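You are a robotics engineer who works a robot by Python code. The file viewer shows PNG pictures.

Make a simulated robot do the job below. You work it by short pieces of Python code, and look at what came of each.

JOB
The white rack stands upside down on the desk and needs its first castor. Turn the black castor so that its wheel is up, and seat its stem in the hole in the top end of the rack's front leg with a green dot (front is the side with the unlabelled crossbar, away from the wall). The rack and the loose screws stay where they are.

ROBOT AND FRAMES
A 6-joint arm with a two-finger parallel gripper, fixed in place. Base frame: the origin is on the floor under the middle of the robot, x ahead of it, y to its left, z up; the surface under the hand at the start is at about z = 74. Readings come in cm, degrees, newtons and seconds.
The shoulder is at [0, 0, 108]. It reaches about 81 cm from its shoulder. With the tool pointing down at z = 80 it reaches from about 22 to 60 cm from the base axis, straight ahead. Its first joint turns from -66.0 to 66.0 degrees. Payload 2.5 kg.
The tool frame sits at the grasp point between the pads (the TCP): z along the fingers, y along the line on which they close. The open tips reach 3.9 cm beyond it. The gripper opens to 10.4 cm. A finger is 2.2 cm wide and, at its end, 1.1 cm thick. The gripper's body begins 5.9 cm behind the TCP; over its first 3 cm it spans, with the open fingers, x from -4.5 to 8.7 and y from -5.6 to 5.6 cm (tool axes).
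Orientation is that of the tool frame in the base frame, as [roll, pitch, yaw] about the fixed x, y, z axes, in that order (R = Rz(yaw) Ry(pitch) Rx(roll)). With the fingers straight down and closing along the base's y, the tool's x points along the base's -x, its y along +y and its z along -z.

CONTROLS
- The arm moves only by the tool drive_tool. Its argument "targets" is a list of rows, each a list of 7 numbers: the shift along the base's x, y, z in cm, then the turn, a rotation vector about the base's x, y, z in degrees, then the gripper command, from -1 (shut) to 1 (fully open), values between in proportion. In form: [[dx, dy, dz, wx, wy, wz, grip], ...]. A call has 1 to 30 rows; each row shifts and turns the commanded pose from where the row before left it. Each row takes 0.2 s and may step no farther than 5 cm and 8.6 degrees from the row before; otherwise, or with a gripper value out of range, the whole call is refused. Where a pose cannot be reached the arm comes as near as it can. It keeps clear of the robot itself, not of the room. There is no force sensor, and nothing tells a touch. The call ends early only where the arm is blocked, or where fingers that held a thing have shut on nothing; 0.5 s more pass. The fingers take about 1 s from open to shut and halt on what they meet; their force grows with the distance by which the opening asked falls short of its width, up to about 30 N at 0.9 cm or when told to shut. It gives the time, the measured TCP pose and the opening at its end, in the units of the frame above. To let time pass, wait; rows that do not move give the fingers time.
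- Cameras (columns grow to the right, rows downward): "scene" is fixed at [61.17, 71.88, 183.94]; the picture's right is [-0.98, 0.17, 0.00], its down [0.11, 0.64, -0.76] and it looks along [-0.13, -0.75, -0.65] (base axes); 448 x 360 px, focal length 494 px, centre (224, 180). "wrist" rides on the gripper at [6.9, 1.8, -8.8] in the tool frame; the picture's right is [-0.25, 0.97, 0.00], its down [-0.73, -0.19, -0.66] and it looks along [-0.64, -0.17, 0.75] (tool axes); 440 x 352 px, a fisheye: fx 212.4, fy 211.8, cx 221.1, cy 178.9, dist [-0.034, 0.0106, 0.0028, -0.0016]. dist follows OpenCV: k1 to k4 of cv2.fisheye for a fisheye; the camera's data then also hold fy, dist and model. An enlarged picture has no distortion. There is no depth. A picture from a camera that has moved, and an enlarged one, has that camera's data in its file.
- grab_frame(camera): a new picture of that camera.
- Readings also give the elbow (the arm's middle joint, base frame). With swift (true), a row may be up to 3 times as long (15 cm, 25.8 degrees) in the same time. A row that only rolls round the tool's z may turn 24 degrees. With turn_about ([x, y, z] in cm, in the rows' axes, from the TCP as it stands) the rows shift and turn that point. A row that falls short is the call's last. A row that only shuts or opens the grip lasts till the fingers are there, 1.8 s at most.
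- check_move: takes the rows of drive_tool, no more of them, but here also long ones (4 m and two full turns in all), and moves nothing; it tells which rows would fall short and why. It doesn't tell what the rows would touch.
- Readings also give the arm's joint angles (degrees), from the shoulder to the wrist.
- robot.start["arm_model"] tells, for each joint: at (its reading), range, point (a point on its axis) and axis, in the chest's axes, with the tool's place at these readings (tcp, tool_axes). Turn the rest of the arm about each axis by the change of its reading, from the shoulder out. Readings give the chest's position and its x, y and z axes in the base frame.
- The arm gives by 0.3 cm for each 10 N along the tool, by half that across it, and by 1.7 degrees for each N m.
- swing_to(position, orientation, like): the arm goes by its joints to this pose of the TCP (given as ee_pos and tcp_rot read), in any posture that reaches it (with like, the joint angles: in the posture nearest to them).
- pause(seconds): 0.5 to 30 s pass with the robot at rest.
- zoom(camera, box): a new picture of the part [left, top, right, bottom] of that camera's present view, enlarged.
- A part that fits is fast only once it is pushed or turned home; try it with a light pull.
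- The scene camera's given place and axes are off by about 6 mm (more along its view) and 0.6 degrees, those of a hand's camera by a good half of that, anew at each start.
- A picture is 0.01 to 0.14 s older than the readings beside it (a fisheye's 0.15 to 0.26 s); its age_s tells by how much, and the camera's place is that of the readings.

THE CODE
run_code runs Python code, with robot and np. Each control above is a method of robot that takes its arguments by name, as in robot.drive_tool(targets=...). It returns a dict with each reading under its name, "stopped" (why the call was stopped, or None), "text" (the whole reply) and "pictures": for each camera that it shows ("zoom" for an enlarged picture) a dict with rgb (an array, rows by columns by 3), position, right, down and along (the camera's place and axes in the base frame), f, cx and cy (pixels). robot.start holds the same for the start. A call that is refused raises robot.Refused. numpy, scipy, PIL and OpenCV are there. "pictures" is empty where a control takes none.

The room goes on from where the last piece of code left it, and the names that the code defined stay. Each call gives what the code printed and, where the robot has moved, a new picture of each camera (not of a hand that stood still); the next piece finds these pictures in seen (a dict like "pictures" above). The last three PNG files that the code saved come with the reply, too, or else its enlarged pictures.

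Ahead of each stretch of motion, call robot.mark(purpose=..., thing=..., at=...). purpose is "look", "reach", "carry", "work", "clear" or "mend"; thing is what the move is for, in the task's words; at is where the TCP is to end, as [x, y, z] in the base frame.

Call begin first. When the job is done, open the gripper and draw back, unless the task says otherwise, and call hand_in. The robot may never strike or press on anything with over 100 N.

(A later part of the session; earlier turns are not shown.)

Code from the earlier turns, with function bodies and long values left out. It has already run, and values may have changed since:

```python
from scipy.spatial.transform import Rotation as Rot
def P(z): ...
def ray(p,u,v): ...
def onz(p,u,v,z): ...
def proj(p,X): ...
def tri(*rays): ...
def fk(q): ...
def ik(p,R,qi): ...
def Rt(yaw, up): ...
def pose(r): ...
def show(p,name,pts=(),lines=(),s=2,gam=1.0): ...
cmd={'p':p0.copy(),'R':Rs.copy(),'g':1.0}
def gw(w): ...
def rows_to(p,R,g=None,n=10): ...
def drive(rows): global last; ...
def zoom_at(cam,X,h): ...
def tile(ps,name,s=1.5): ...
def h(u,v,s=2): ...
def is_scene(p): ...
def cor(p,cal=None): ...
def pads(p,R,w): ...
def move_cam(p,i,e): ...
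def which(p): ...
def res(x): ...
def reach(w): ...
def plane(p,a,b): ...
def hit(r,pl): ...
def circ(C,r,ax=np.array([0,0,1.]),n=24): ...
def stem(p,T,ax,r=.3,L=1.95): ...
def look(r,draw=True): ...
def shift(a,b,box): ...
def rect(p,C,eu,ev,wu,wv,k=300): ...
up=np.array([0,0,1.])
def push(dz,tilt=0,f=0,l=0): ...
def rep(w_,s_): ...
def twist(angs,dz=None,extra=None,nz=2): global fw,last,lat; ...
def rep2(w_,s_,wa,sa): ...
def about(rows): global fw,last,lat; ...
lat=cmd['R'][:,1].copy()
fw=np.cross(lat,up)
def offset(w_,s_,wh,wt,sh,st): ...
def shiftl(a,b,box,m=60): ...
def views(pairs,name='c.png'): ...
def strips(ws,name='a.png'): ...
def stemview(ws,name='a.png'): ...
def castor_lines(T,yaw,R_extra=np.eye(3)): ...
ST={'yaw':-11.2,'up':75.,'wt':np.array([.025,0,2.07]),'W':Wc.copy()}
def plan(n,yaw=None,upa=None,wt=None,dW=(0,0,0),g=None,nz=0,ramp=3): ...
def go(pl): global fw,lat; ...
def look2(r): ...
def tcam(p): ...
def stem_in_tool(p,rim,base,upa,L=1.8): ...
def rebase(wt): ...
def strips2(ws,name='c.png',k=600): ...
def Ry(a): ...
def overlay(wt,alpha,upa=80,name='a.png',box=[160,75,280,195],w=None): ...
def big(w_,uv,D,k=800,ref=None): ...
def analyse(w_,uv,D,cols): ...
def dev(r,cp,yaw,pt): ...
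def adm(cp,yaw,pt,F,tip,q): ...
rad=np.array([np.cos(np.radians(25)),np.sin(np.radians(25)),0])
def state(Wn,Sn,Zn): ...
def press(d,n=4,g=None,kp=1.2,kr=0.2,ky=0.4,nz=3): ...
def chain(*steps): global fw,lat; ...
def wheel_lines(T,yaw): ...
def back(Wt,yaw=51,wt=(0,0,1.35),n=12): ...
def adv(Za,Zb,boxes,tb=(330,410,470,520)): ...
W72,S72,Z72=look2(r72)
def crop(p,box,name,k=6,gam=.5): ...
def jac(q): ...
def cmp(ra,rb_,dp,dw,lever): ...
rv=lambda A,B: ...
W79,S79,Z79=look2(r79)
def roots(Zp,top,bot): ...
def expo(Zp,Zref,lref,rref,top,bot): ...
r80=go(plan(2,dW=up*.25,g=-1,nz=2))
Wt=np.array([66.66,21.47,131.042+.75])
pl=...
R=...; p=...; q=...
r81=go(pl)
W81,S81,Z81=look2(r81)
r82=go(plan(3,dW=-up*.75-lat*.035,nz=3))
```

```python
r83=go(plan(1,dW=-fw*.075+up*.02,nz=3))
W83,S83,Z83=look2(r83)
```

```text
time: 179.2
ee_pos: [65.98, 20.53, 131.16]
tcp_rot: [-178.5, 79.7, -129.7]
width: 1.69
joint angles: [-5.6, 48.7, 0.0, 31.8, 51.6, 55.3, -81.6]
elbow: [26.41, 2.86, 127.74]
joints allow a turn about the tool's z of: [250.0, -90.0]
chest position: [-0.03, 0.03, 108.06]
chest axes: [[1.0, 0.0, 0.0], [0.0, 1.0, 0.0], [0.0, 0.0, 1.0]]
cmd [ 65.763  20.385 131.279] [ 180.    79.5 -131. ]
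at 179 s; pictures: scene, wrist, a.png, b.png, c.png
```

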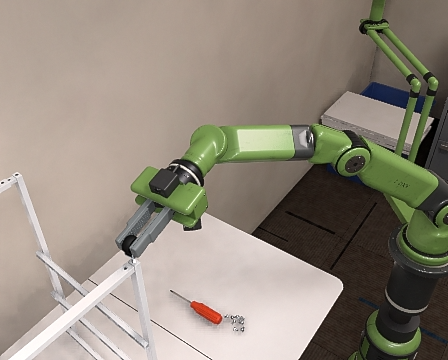

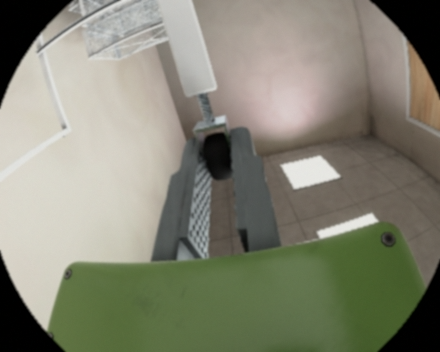

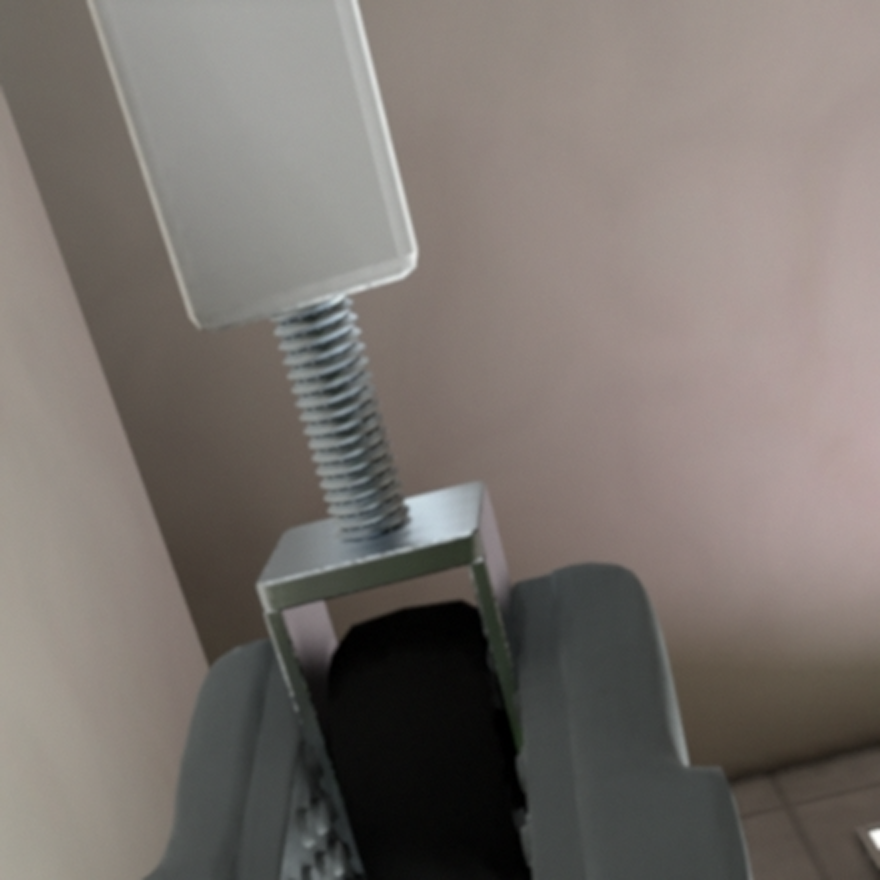

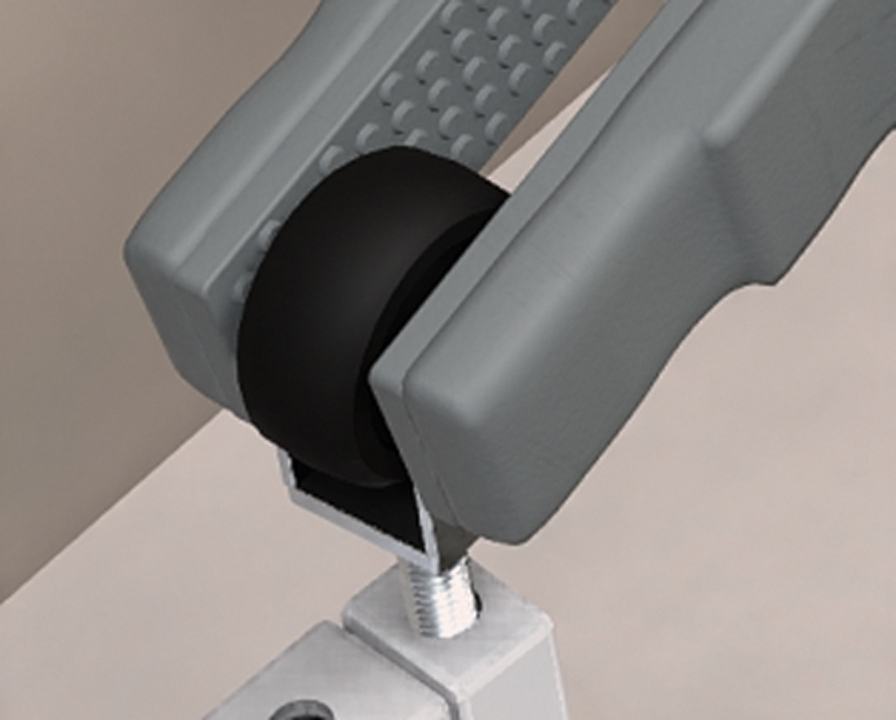

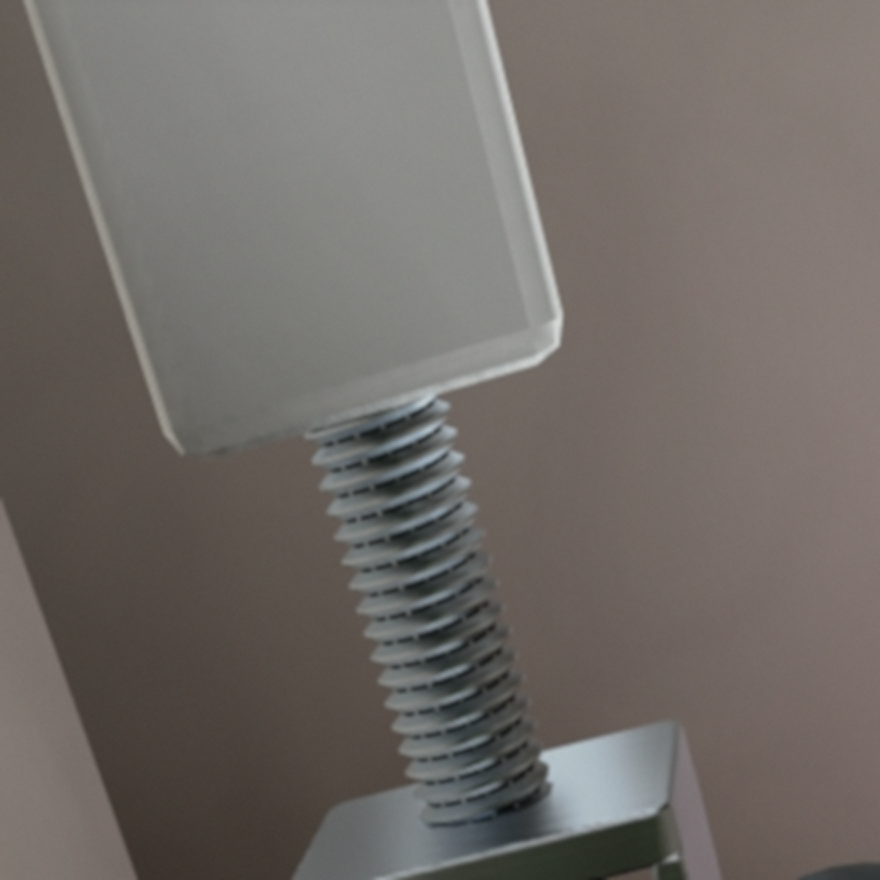

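```python
r84=go(plan(1,dW=-fw*.05+up*.02,nz=3))
W84,S84,Z84=look2(r84)
print('leg',shiftl(S81,S84,[335,585,400,650]),shiftl(S81,S83,[335,585,400,650]),'fork',shiftl(S83,S84,[270,440,440,560]))
```

```text
time: 180.1
ee_pos: [65.99, 20.5, 131.24]
tcp_rot: [-178.9, 79.6, -129.9]
width: 1.69
joint angles: [-5.5, 48.5, 0.0, 32.2, 52.0, 55.3, -81.9]
elbow: [26.48, 2.6, 127.68]
joints allow a turn about the tool's z of: [250.0, -90.0]
chest position: [-0.03, 0.03, 108.06]
chest axes: [[1.0, 0.0, 0.0], [0.0, 1.0, 0.0], [0.0, 0.0, 1.0]]
cmd [ 65.73   20.347 131.299] [ 180.    79.5 -131. ]
leg (1.5, 0.5, 0.898) (0.0, 2.0, 0.885) fork (4.5, -4.0, 0.995)
at 180 s; pictures: scene, wrist, a.png, b.png, c.png
```

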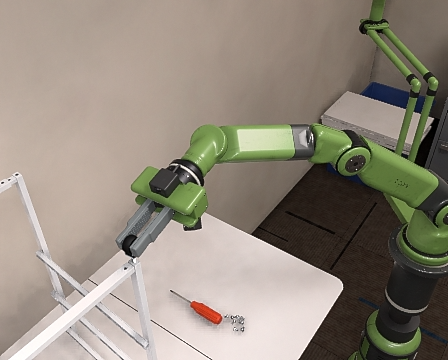

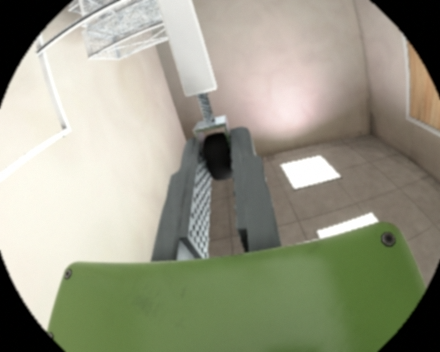

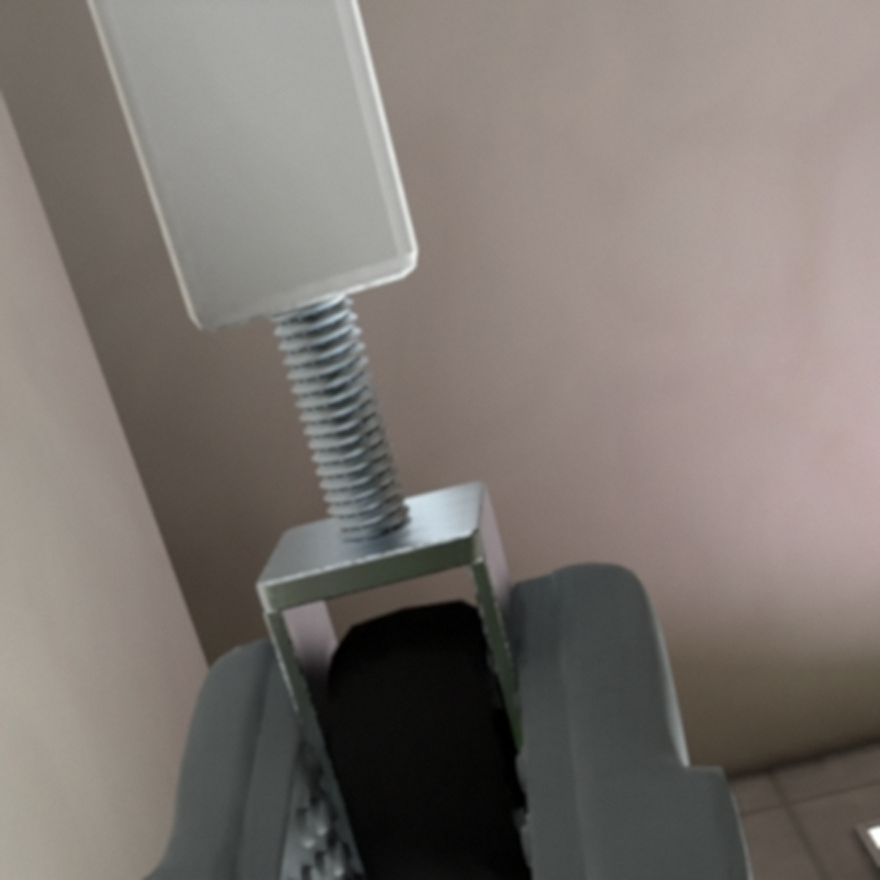

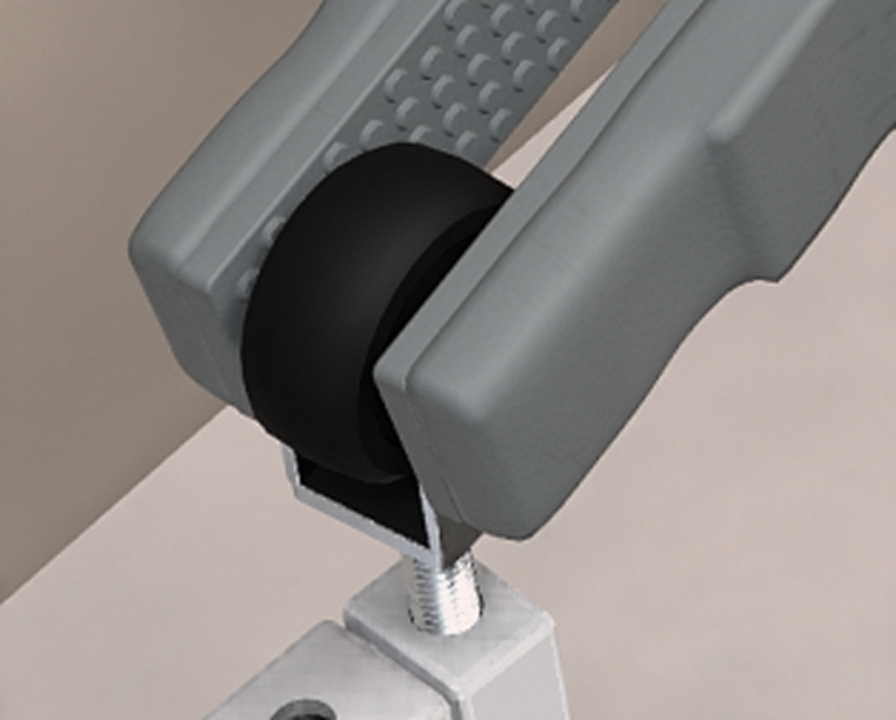

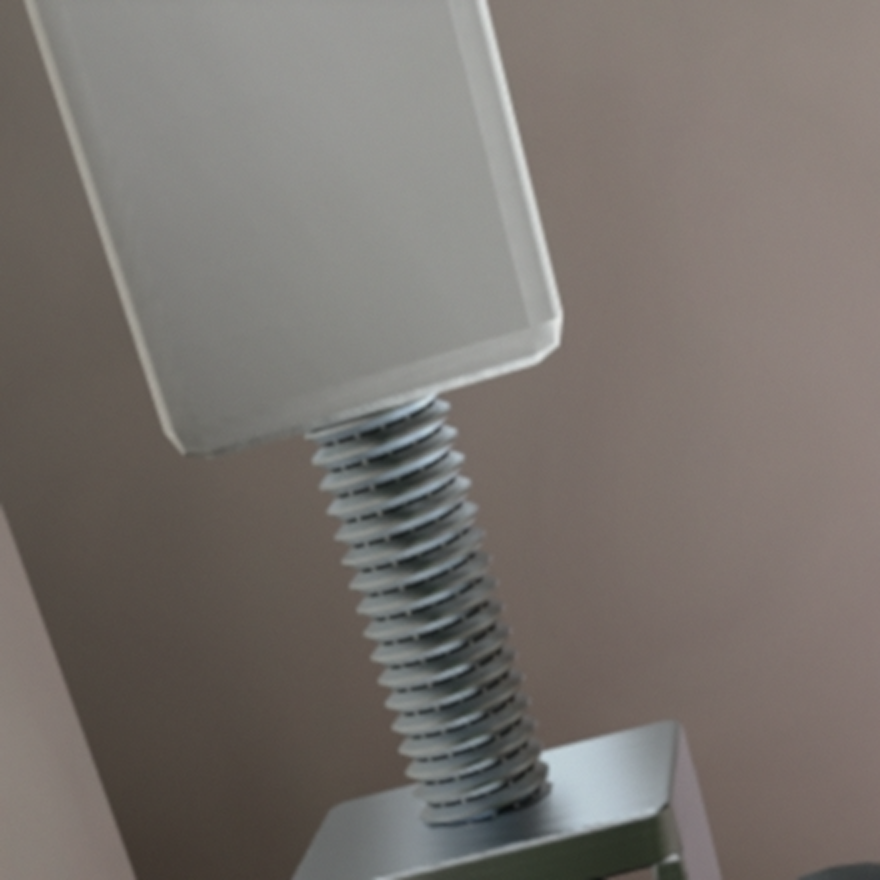

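```python
r85=go(plan(3,upa=79.5-.85,dW=fw*.14-up*.85,nz=3))
W85,S85,Z85=look2(r85)
print('leg',shiftl(Z84,Z85,[140,400,240,470],90),'base',shiftl(Z84,Z85,[630,700,710,770],60))
```

```text
time: 181.4
ee_pos: [65.92, 20.42, 131.14]
tcp_rot: [-177.9, 79.3, -129.1]
width: 1.69
joint angles: [-5.6, 48.4, 0.0, 32.1, 51.1, 55.4, -81.4]
elbow: [26.33, 2.63, 128.1]
joints allow a turn about the tool's z of: [250.0, -90.0]
chest position: [-0.05, 0.02, 108.06]
chest axes: [[1.0, 0.0, 0.0002], [0.0, 1.0, 0.0001], [-0.0002, -0.0001, 1.0]]
cmd [ 65.824  20.455 130.468] [ 180.     78.65 -131.  ]
leg (-2.0, 0.5, 0.992) base (0.0, 0.0, 0.997)
at 181 s; pictures: scene, wrist, a.png, b.png, c.png
```

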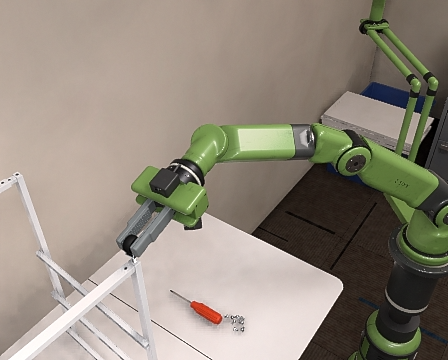

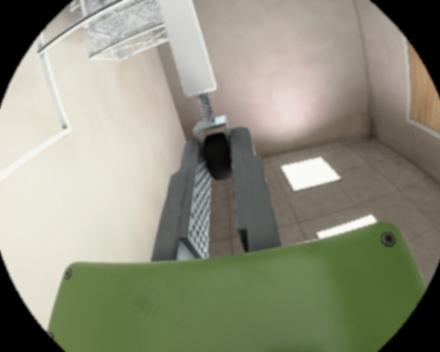

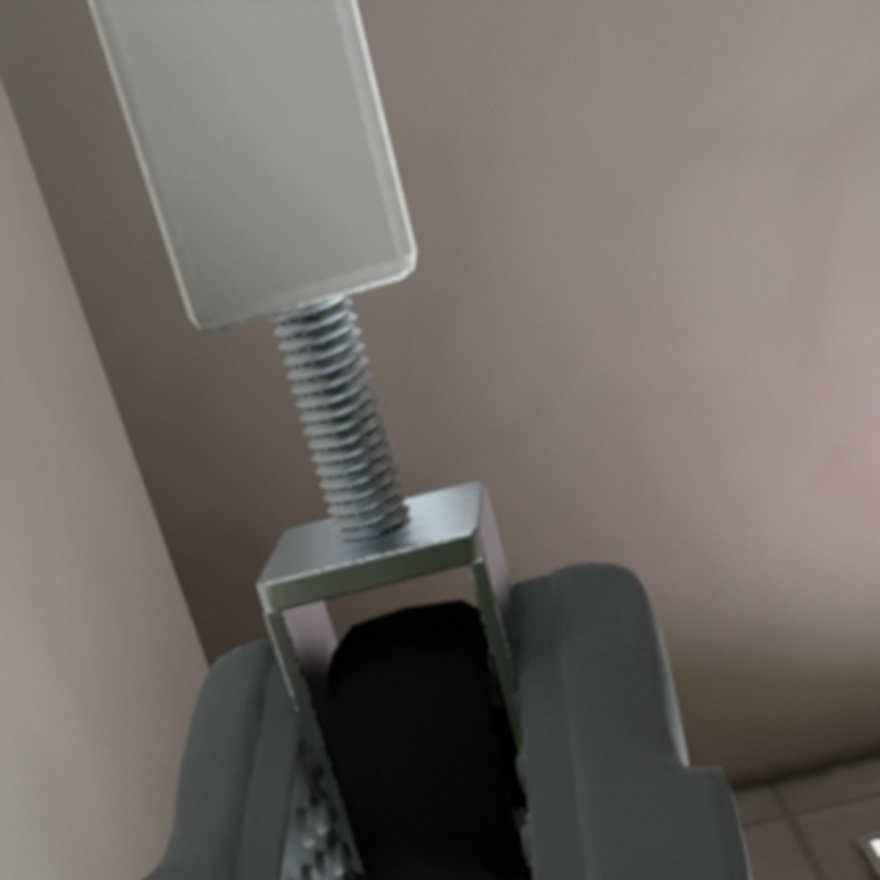

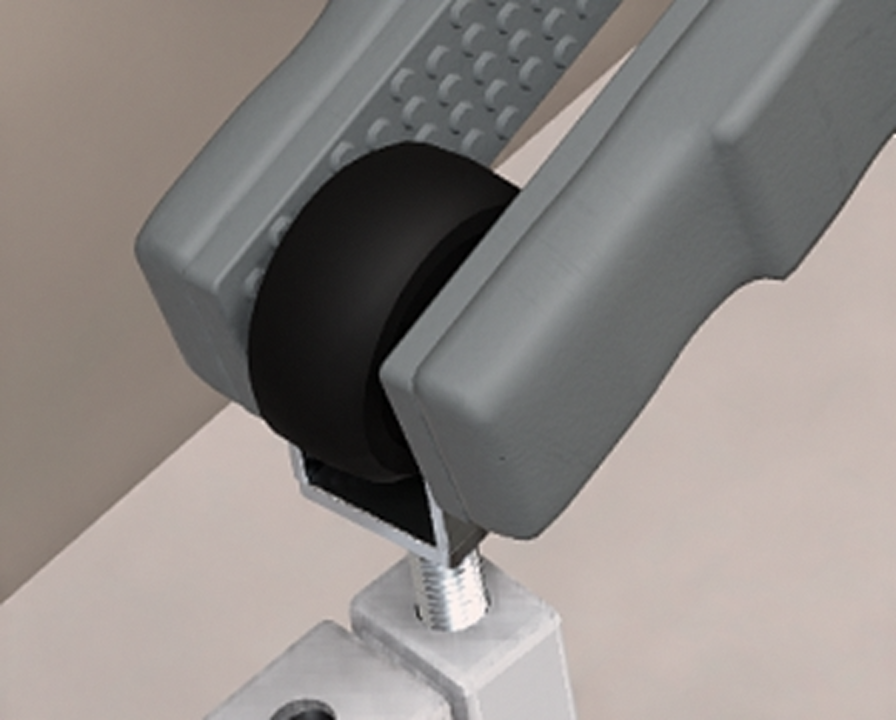

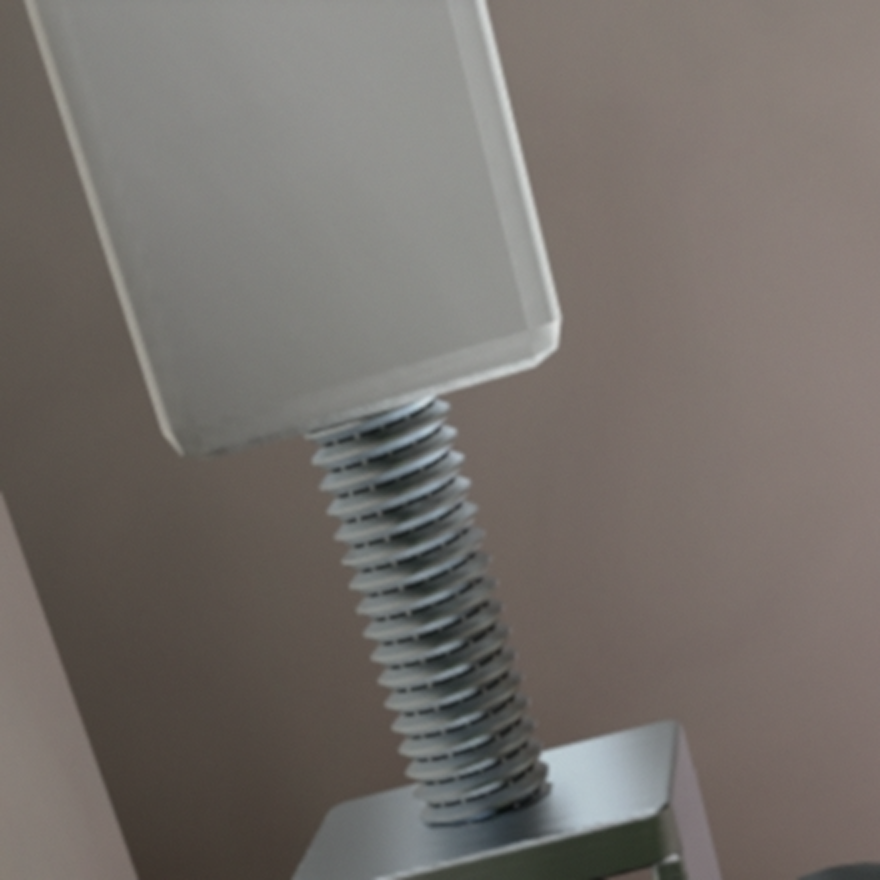

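```python
robot.mark(purpose='work',thing='black castor: turn its stem clockwise into the thread',at=[65.6,21.85,131.1])
Wend=np.array([66.699,21.371,0])+rad*.07+np.array([-.05,-.03,0]);Wend[2]=ST['W'][2]+.3
pl=chain(dict(n=18,yaw=-15,upa=79.1,dW=Wend-ST['W'],nz=3))
r86=go(pl)
W86,S86,Z86=look2(r86)
print('leg',shiftl(Z79,Z86,[140,395,230,462],90),shiftl(Z79,Z86,[500,320,565,385],90),'base',shiftl(Z79,Z86,[630,700,710,770],60))
expo(Z86,Z72,(168,424),(535,342),(383,422),(486,808))
```

```text
time: 185.9
ee_pos: [65.56, 21.78, 131.17]
tcp_rot: [-179.0, 79.6, 165.6]
width: 1.75
joint angles: [-30.7, 51.3, 0.0, 26.3, -81.5, 59.7, 48.4]
elbow: [23.63, 14.03, 126.59]
joints allow a turn about the tool's z of: [120.0, -220.0]
chest position: [-0.04, 0.02, 108.06]
chest axes: [[1.0, 0.0, 0.0002], [0.0, 1.0, 0.0001], [-0.0002, -0.0001, 1.0]]
cmd [ 65.426  21.715 130.758] [-180.    79.1  165. ]
leg (5.0, -10.0, 0.997) (5.5, -11.0, 0.971) base (-2.0, -7.5, 0.997)
roots [ 26.6  53.4  80.6 106.6 133.  158.8] 15 leg top at thread no -2.19
at 186 s; pictures: scene, wrist, a.png, b.png, c.png
```

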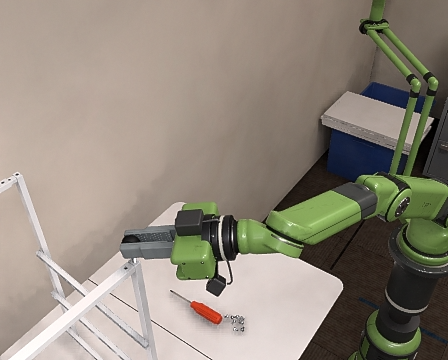

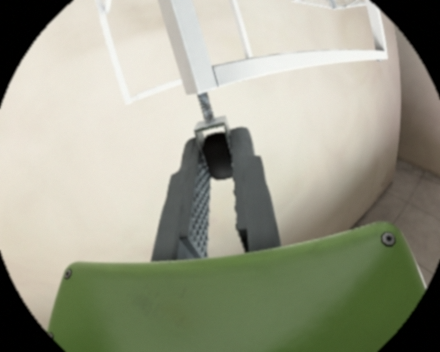

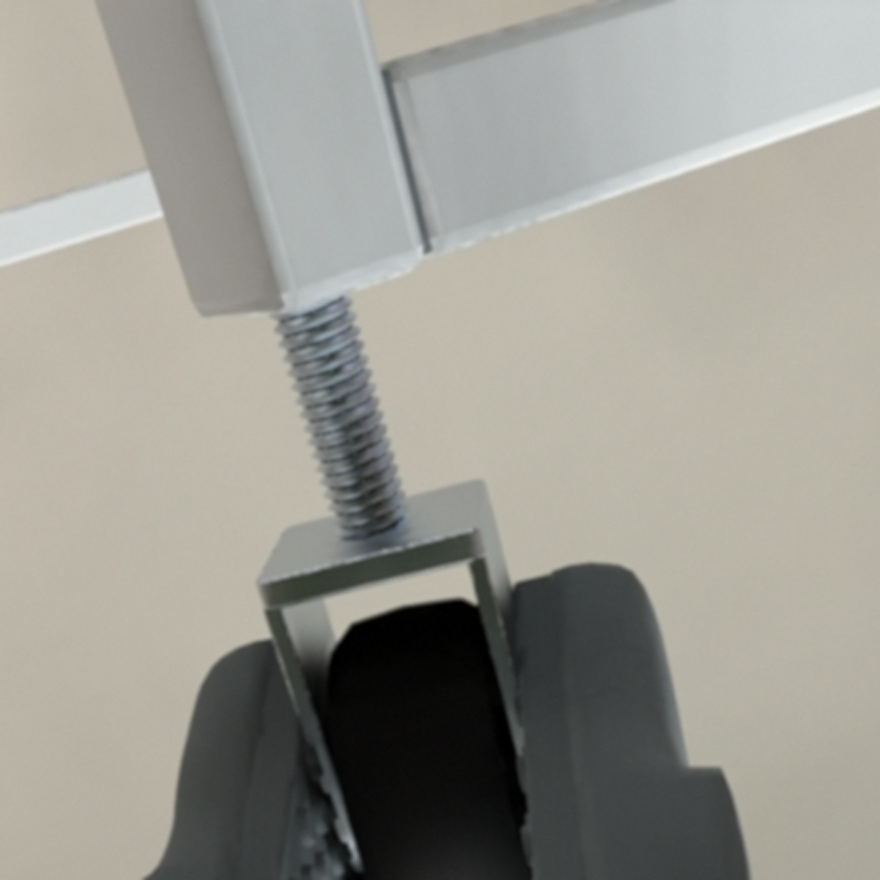

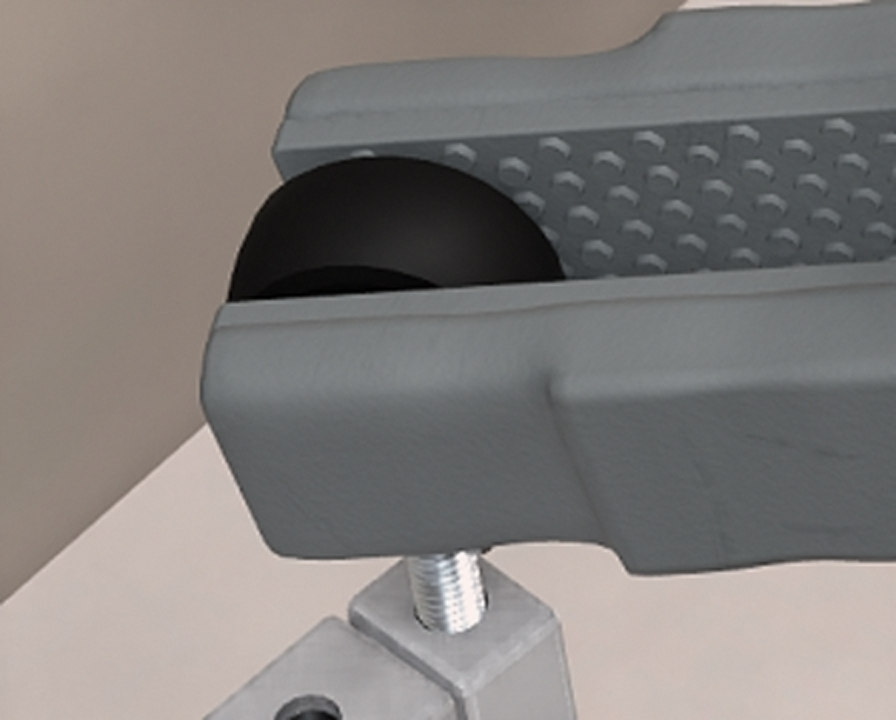

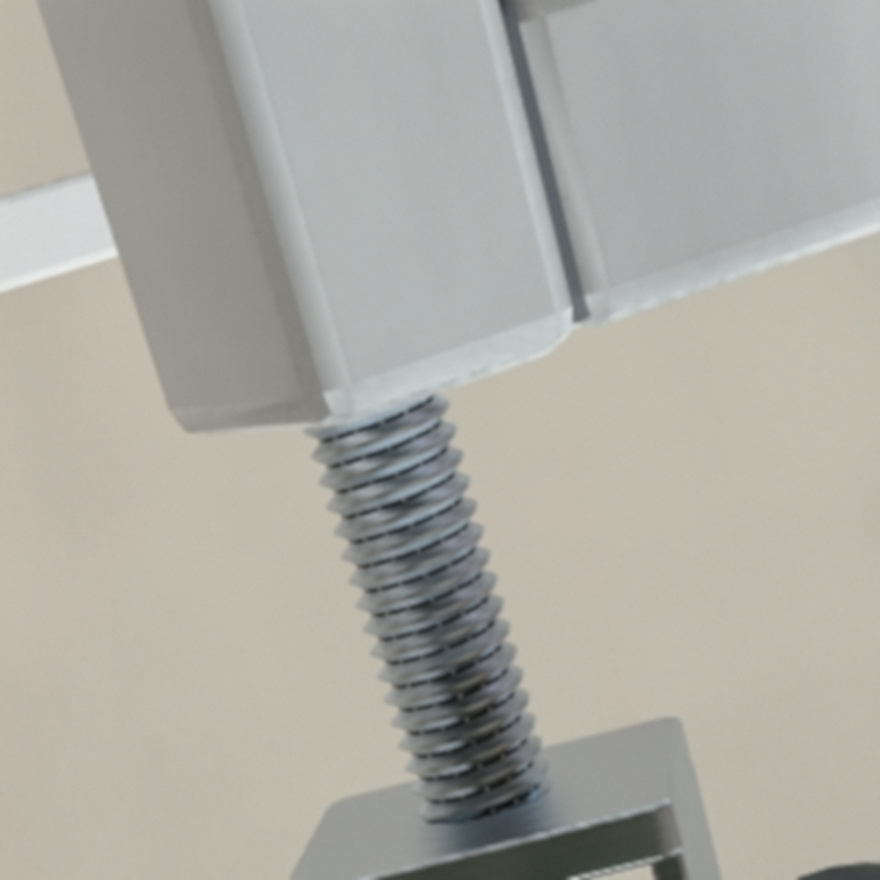

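```python
robot.mark(purpose='work',thing='black castor: light pull to check the fit',at=[65.6,21.85,131.25])
r87=go(plan(3,upa=79.5,dW=-rad*.03+up*.55,nz=4))
W87,S87,Z87=look2(r87)
print('leg',shiftl(Z86,Z87,[140,385,230,452],90),'base',shiftl(Z86,Z87,[630,700,710,770],60),'scene leg',shiftl(S86,S87,[340,585,405,650]),'hand',shiftl(S86,S87,[190,60,560,330]))
```

```text
time: 187.4
ee_pos: [65.61, 21.79, 131.17]
tcp_rot: [-178.5, 79.6, 166.2]
width: 1.75
joint angles: [-30.7, 51.6, 0.0, 25.7, -81.2, 59.9, 47.9]
elbow: [23.87, 14.07, 125.76]
joints allow a turn about the tool's z of: [120.0, -220.0]
chest position: [-0.04, 0.03, 108.06]
chest axes: [[1.0, 0.0, 0.0001], [0.0, 1.0, 0.0], [-0.0001, 0.0, 1.0]]
cmd [ 65.398  21.703 131.299] [-180.    79.5  165. ]
leg (-4.0, 0.0, 0.998) base (0.0, 0.0, 0.998) scene leg (-1.0, 0.5, 0.969) hand (-6.0, 1.5, 0.999)
at 187 s; pictures: scene, wrist, a.png, b.png, c.png
```

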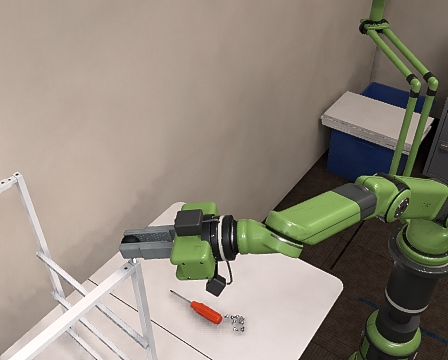

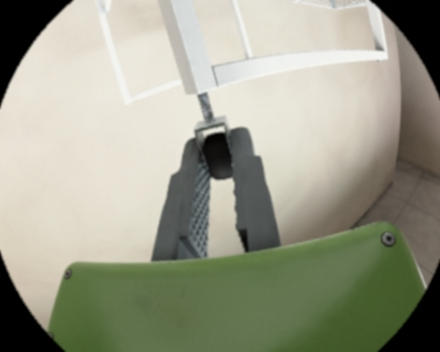

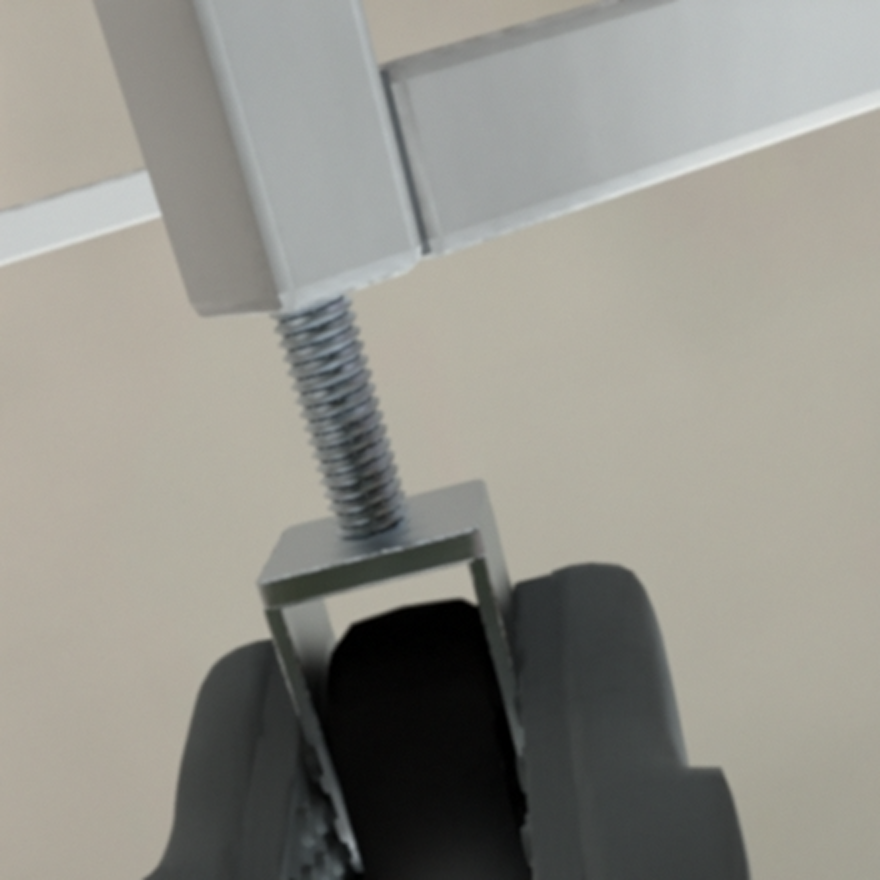

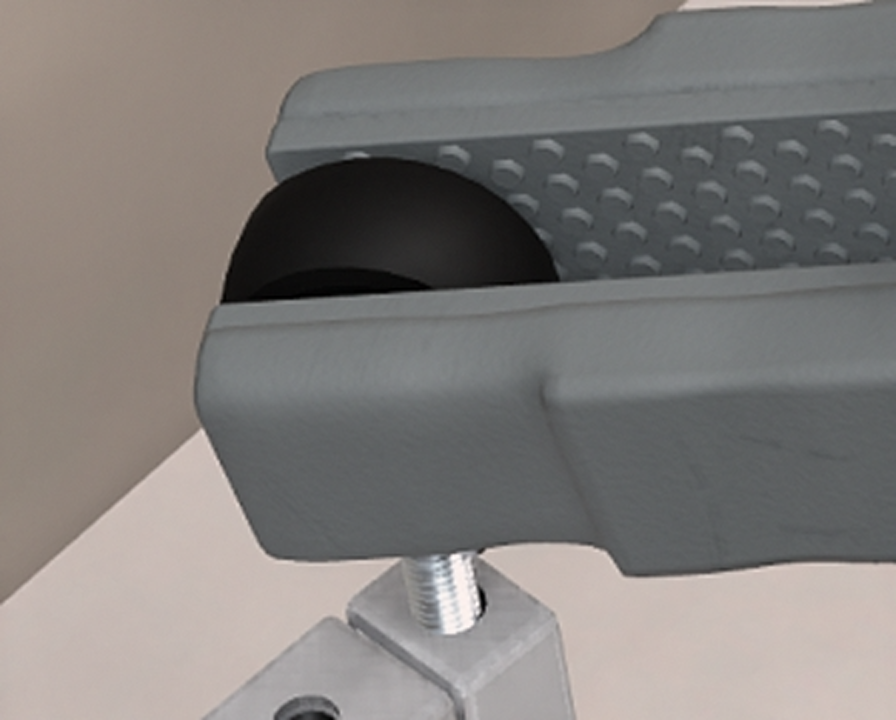

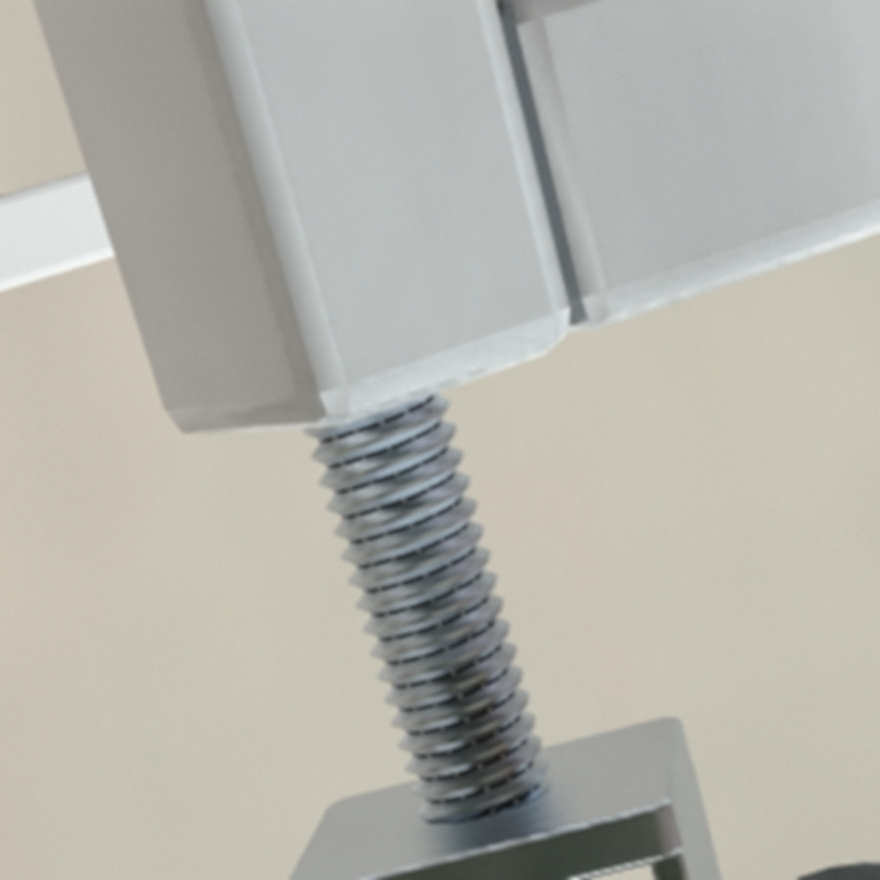

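```python
robot.mark(purpose='work',thing='black castor: lift it clear and seat it anew',at=[65.55,21.35,131.8])
print(ST)
pl=chain(dict(n=2,yaw=-11,dW=up*1.1,ramp=.1),dict(n=3,yaw=2,dW=up*2.9,ramp=.1),dict(n=5,yaw=4,dW=np.array([-.05,-.03,-3.3]),nz=3))
print(robot.check_move(targets=pl[0])['text'])
r88=go(pl)
W88,S88,Z88=look2(r88)
```

```text
{'yaw': -15, 'up': 79.5, 'wt': array([-0.03,  0.  ,  1.35]), 'W': array([ 66.685,  21.358, 131.082])}
every row is in reach
time: 190.1
ee_pos: [65.6, 21.35, 131.7]
tcp_rot: [-179.7, 79.4, -175.9]
width: 1.75
joint angles: [-23.9, 37.8, 0.0, 51.1, -66.0, 26.8, 54.1]
elbow: [20.53, 8.8, 132.28]
joints allow a turn about the tool's z of: [120.0, -220.0]
chest position: [-0.03, 0.03, 108.06]
chest axes: [[1.0, 0.0, 0.0], [0.0, 1.0, 0.0], [0.0, 0.0, 1.0]]
cmd [ 65.306  21.235 131.999] [-180.    79.5 -176. ]
at 190 s; pictures: scene, wrist, a.png, b.png, c.png
```

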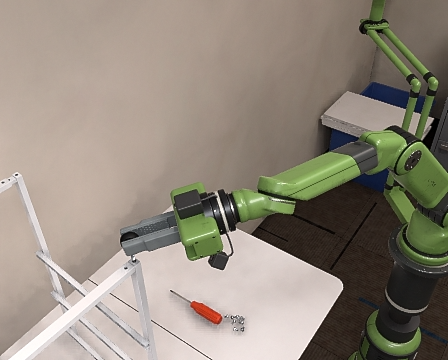

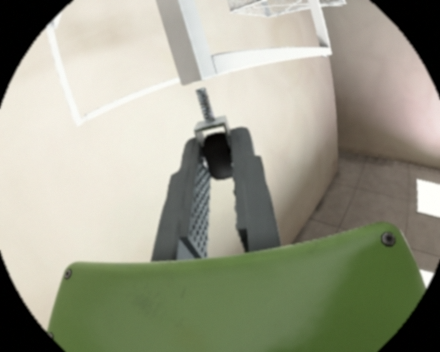

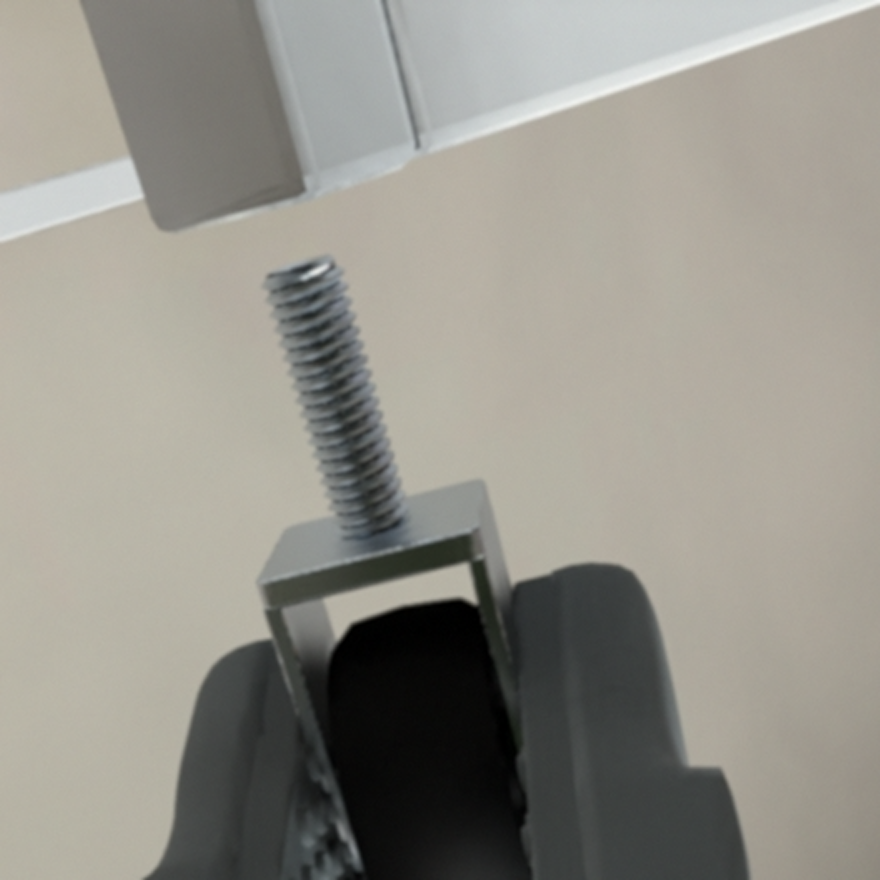

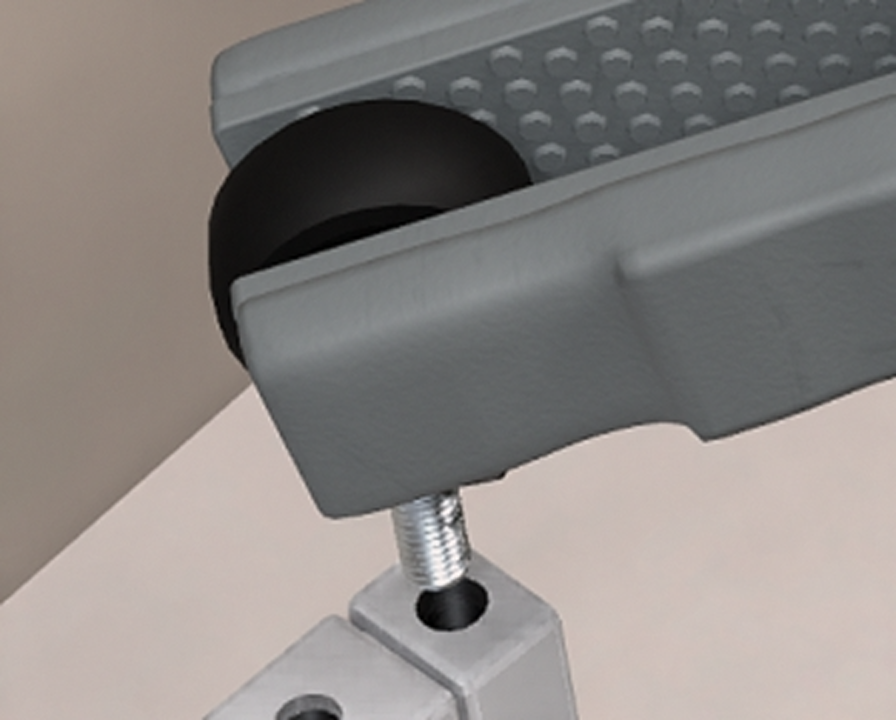

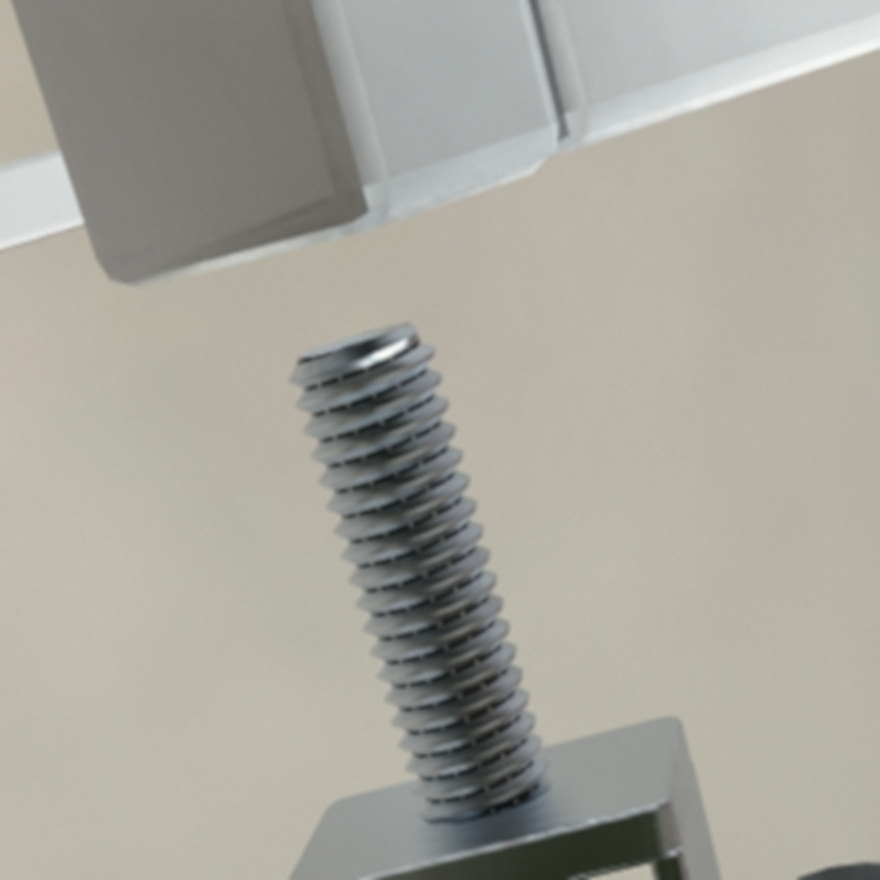

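```python
robot.mark(purpose='work',thing='black castor: press its stem home in the leg',at=[65.5,21.35,131.05])
r89=go(plan(3,dW=-fw*.09+lat*.02-up*.66,nz=3))
W89,S89,Z89=look2(r89)
```

```text
time: 191.4
ee_pos: [65.51, 21.41, 131.23]
tcp_rot: [-179.7, 79.5, -175.9]
width: 1.7
joint angles: [-23.9, 37.3, 0.0, 53.4, -69.8, 25.7, 58.7]
elbow: [20.25, 9.06, 132.78]
joints allow a turn about the tool's z of: [110.0, -230.0]
chest position: [-0.03, 0.03, 108.06]
chest axes: [[1.0, 0.0, 0.0], [0.0, 1.0, 0.0], [0.0, 0.0, 1.0]]
cmd [ 65.214  21.249 131.339] [-180.    79.5 -176. ]
at 191 s; pictures: scene, wrist, a.png, b.png, c.png
```

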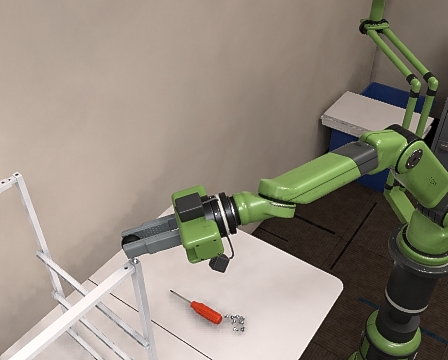

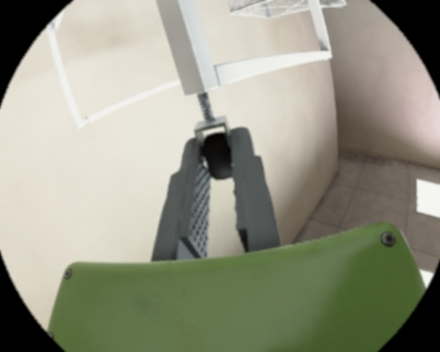

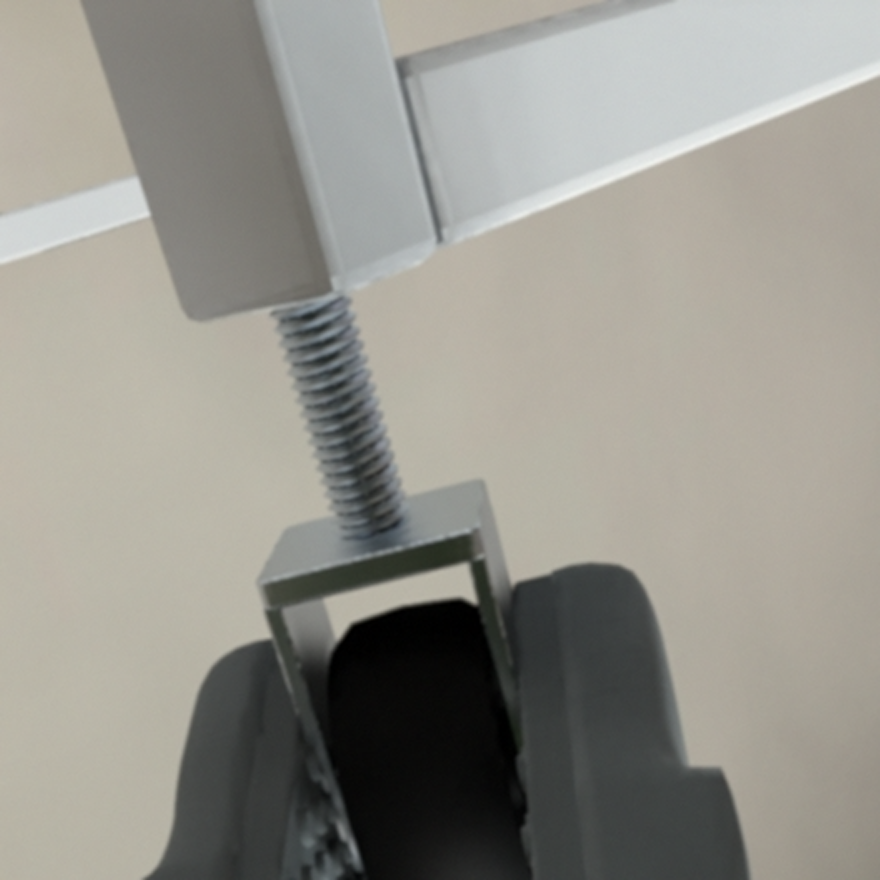

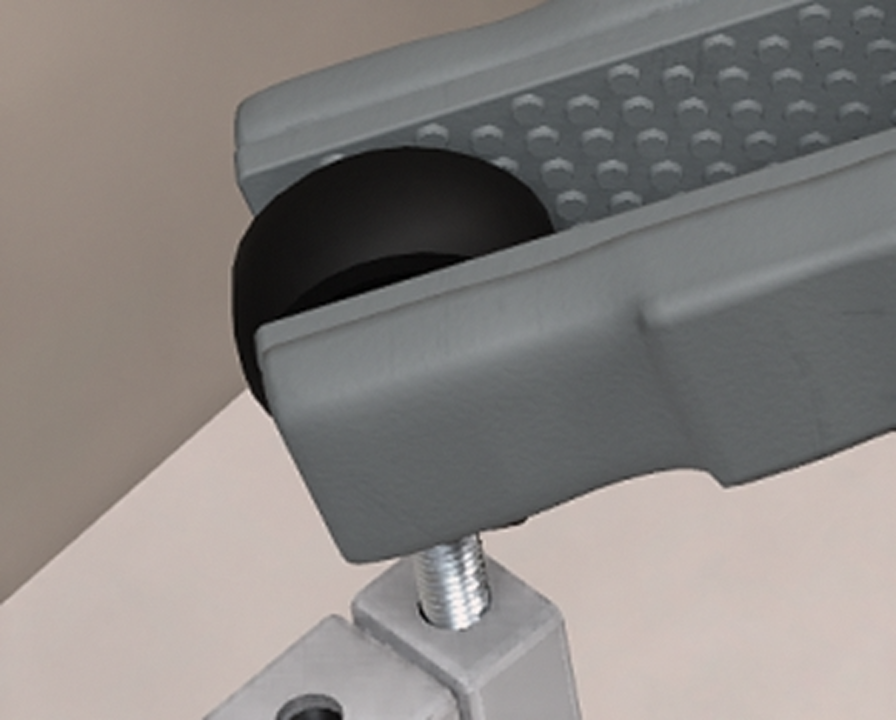

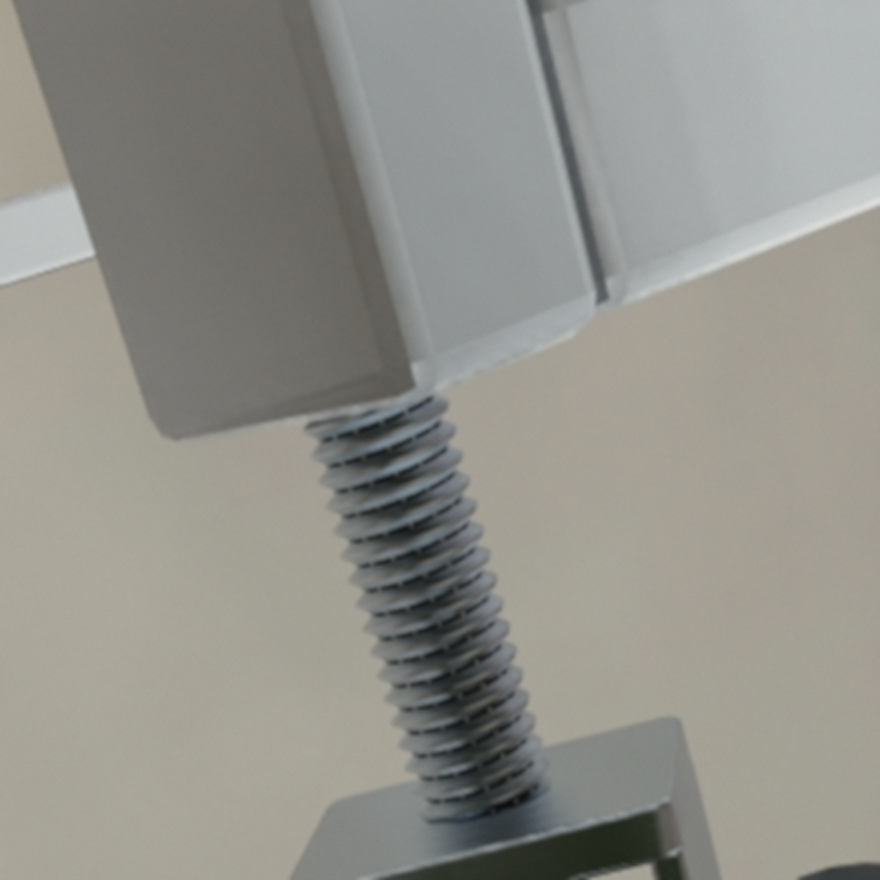

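```python
r90=go(plan(8,upa=79.5-.9,dW=fw*.25+lat*.04-up*1.15,nz=3))
W90,S90,Z90=look2(r90)
print('leg',shiftl(Z89,Z90,[130,390,220,460],120),'base',shiftl(Z89,Z90,[630,700,710,770],60),'scene leg',shiftl(S89,S90,[345,585,405,650]))
```

```text
time: 193.7
ee_pos: [65.53, 21.4, 131.14]
tcp_rot: [-179.8, 79.9, -175.9]
width: 1.7
joint angles: [-23.9, 37.5, 0.0, 53.4, -70.7, 25.2, 59.8]
elbow: [20.55, 9.12, 132.56]
joints allow a turn about the tool's z of: [110.0, -230.0]
chest position: [-0.06, 0.02, 108.06]
chest axes: [[1.0, 0.0, 0.0003], [0.0, 1.0, 0.0001], [-0.0003, -0.0001, 1.0]]
cmd [ 65.465  21.306 130.209] [-180.    78.6 -176. ]
leg (0.0, 4.5, 0.997) base (0.0, 0.0, 0.997) scene leg (-9.0, 6.0, 0.891)
at 194 s; pictures: scene, wrist, a.png, b.png, c.png
```

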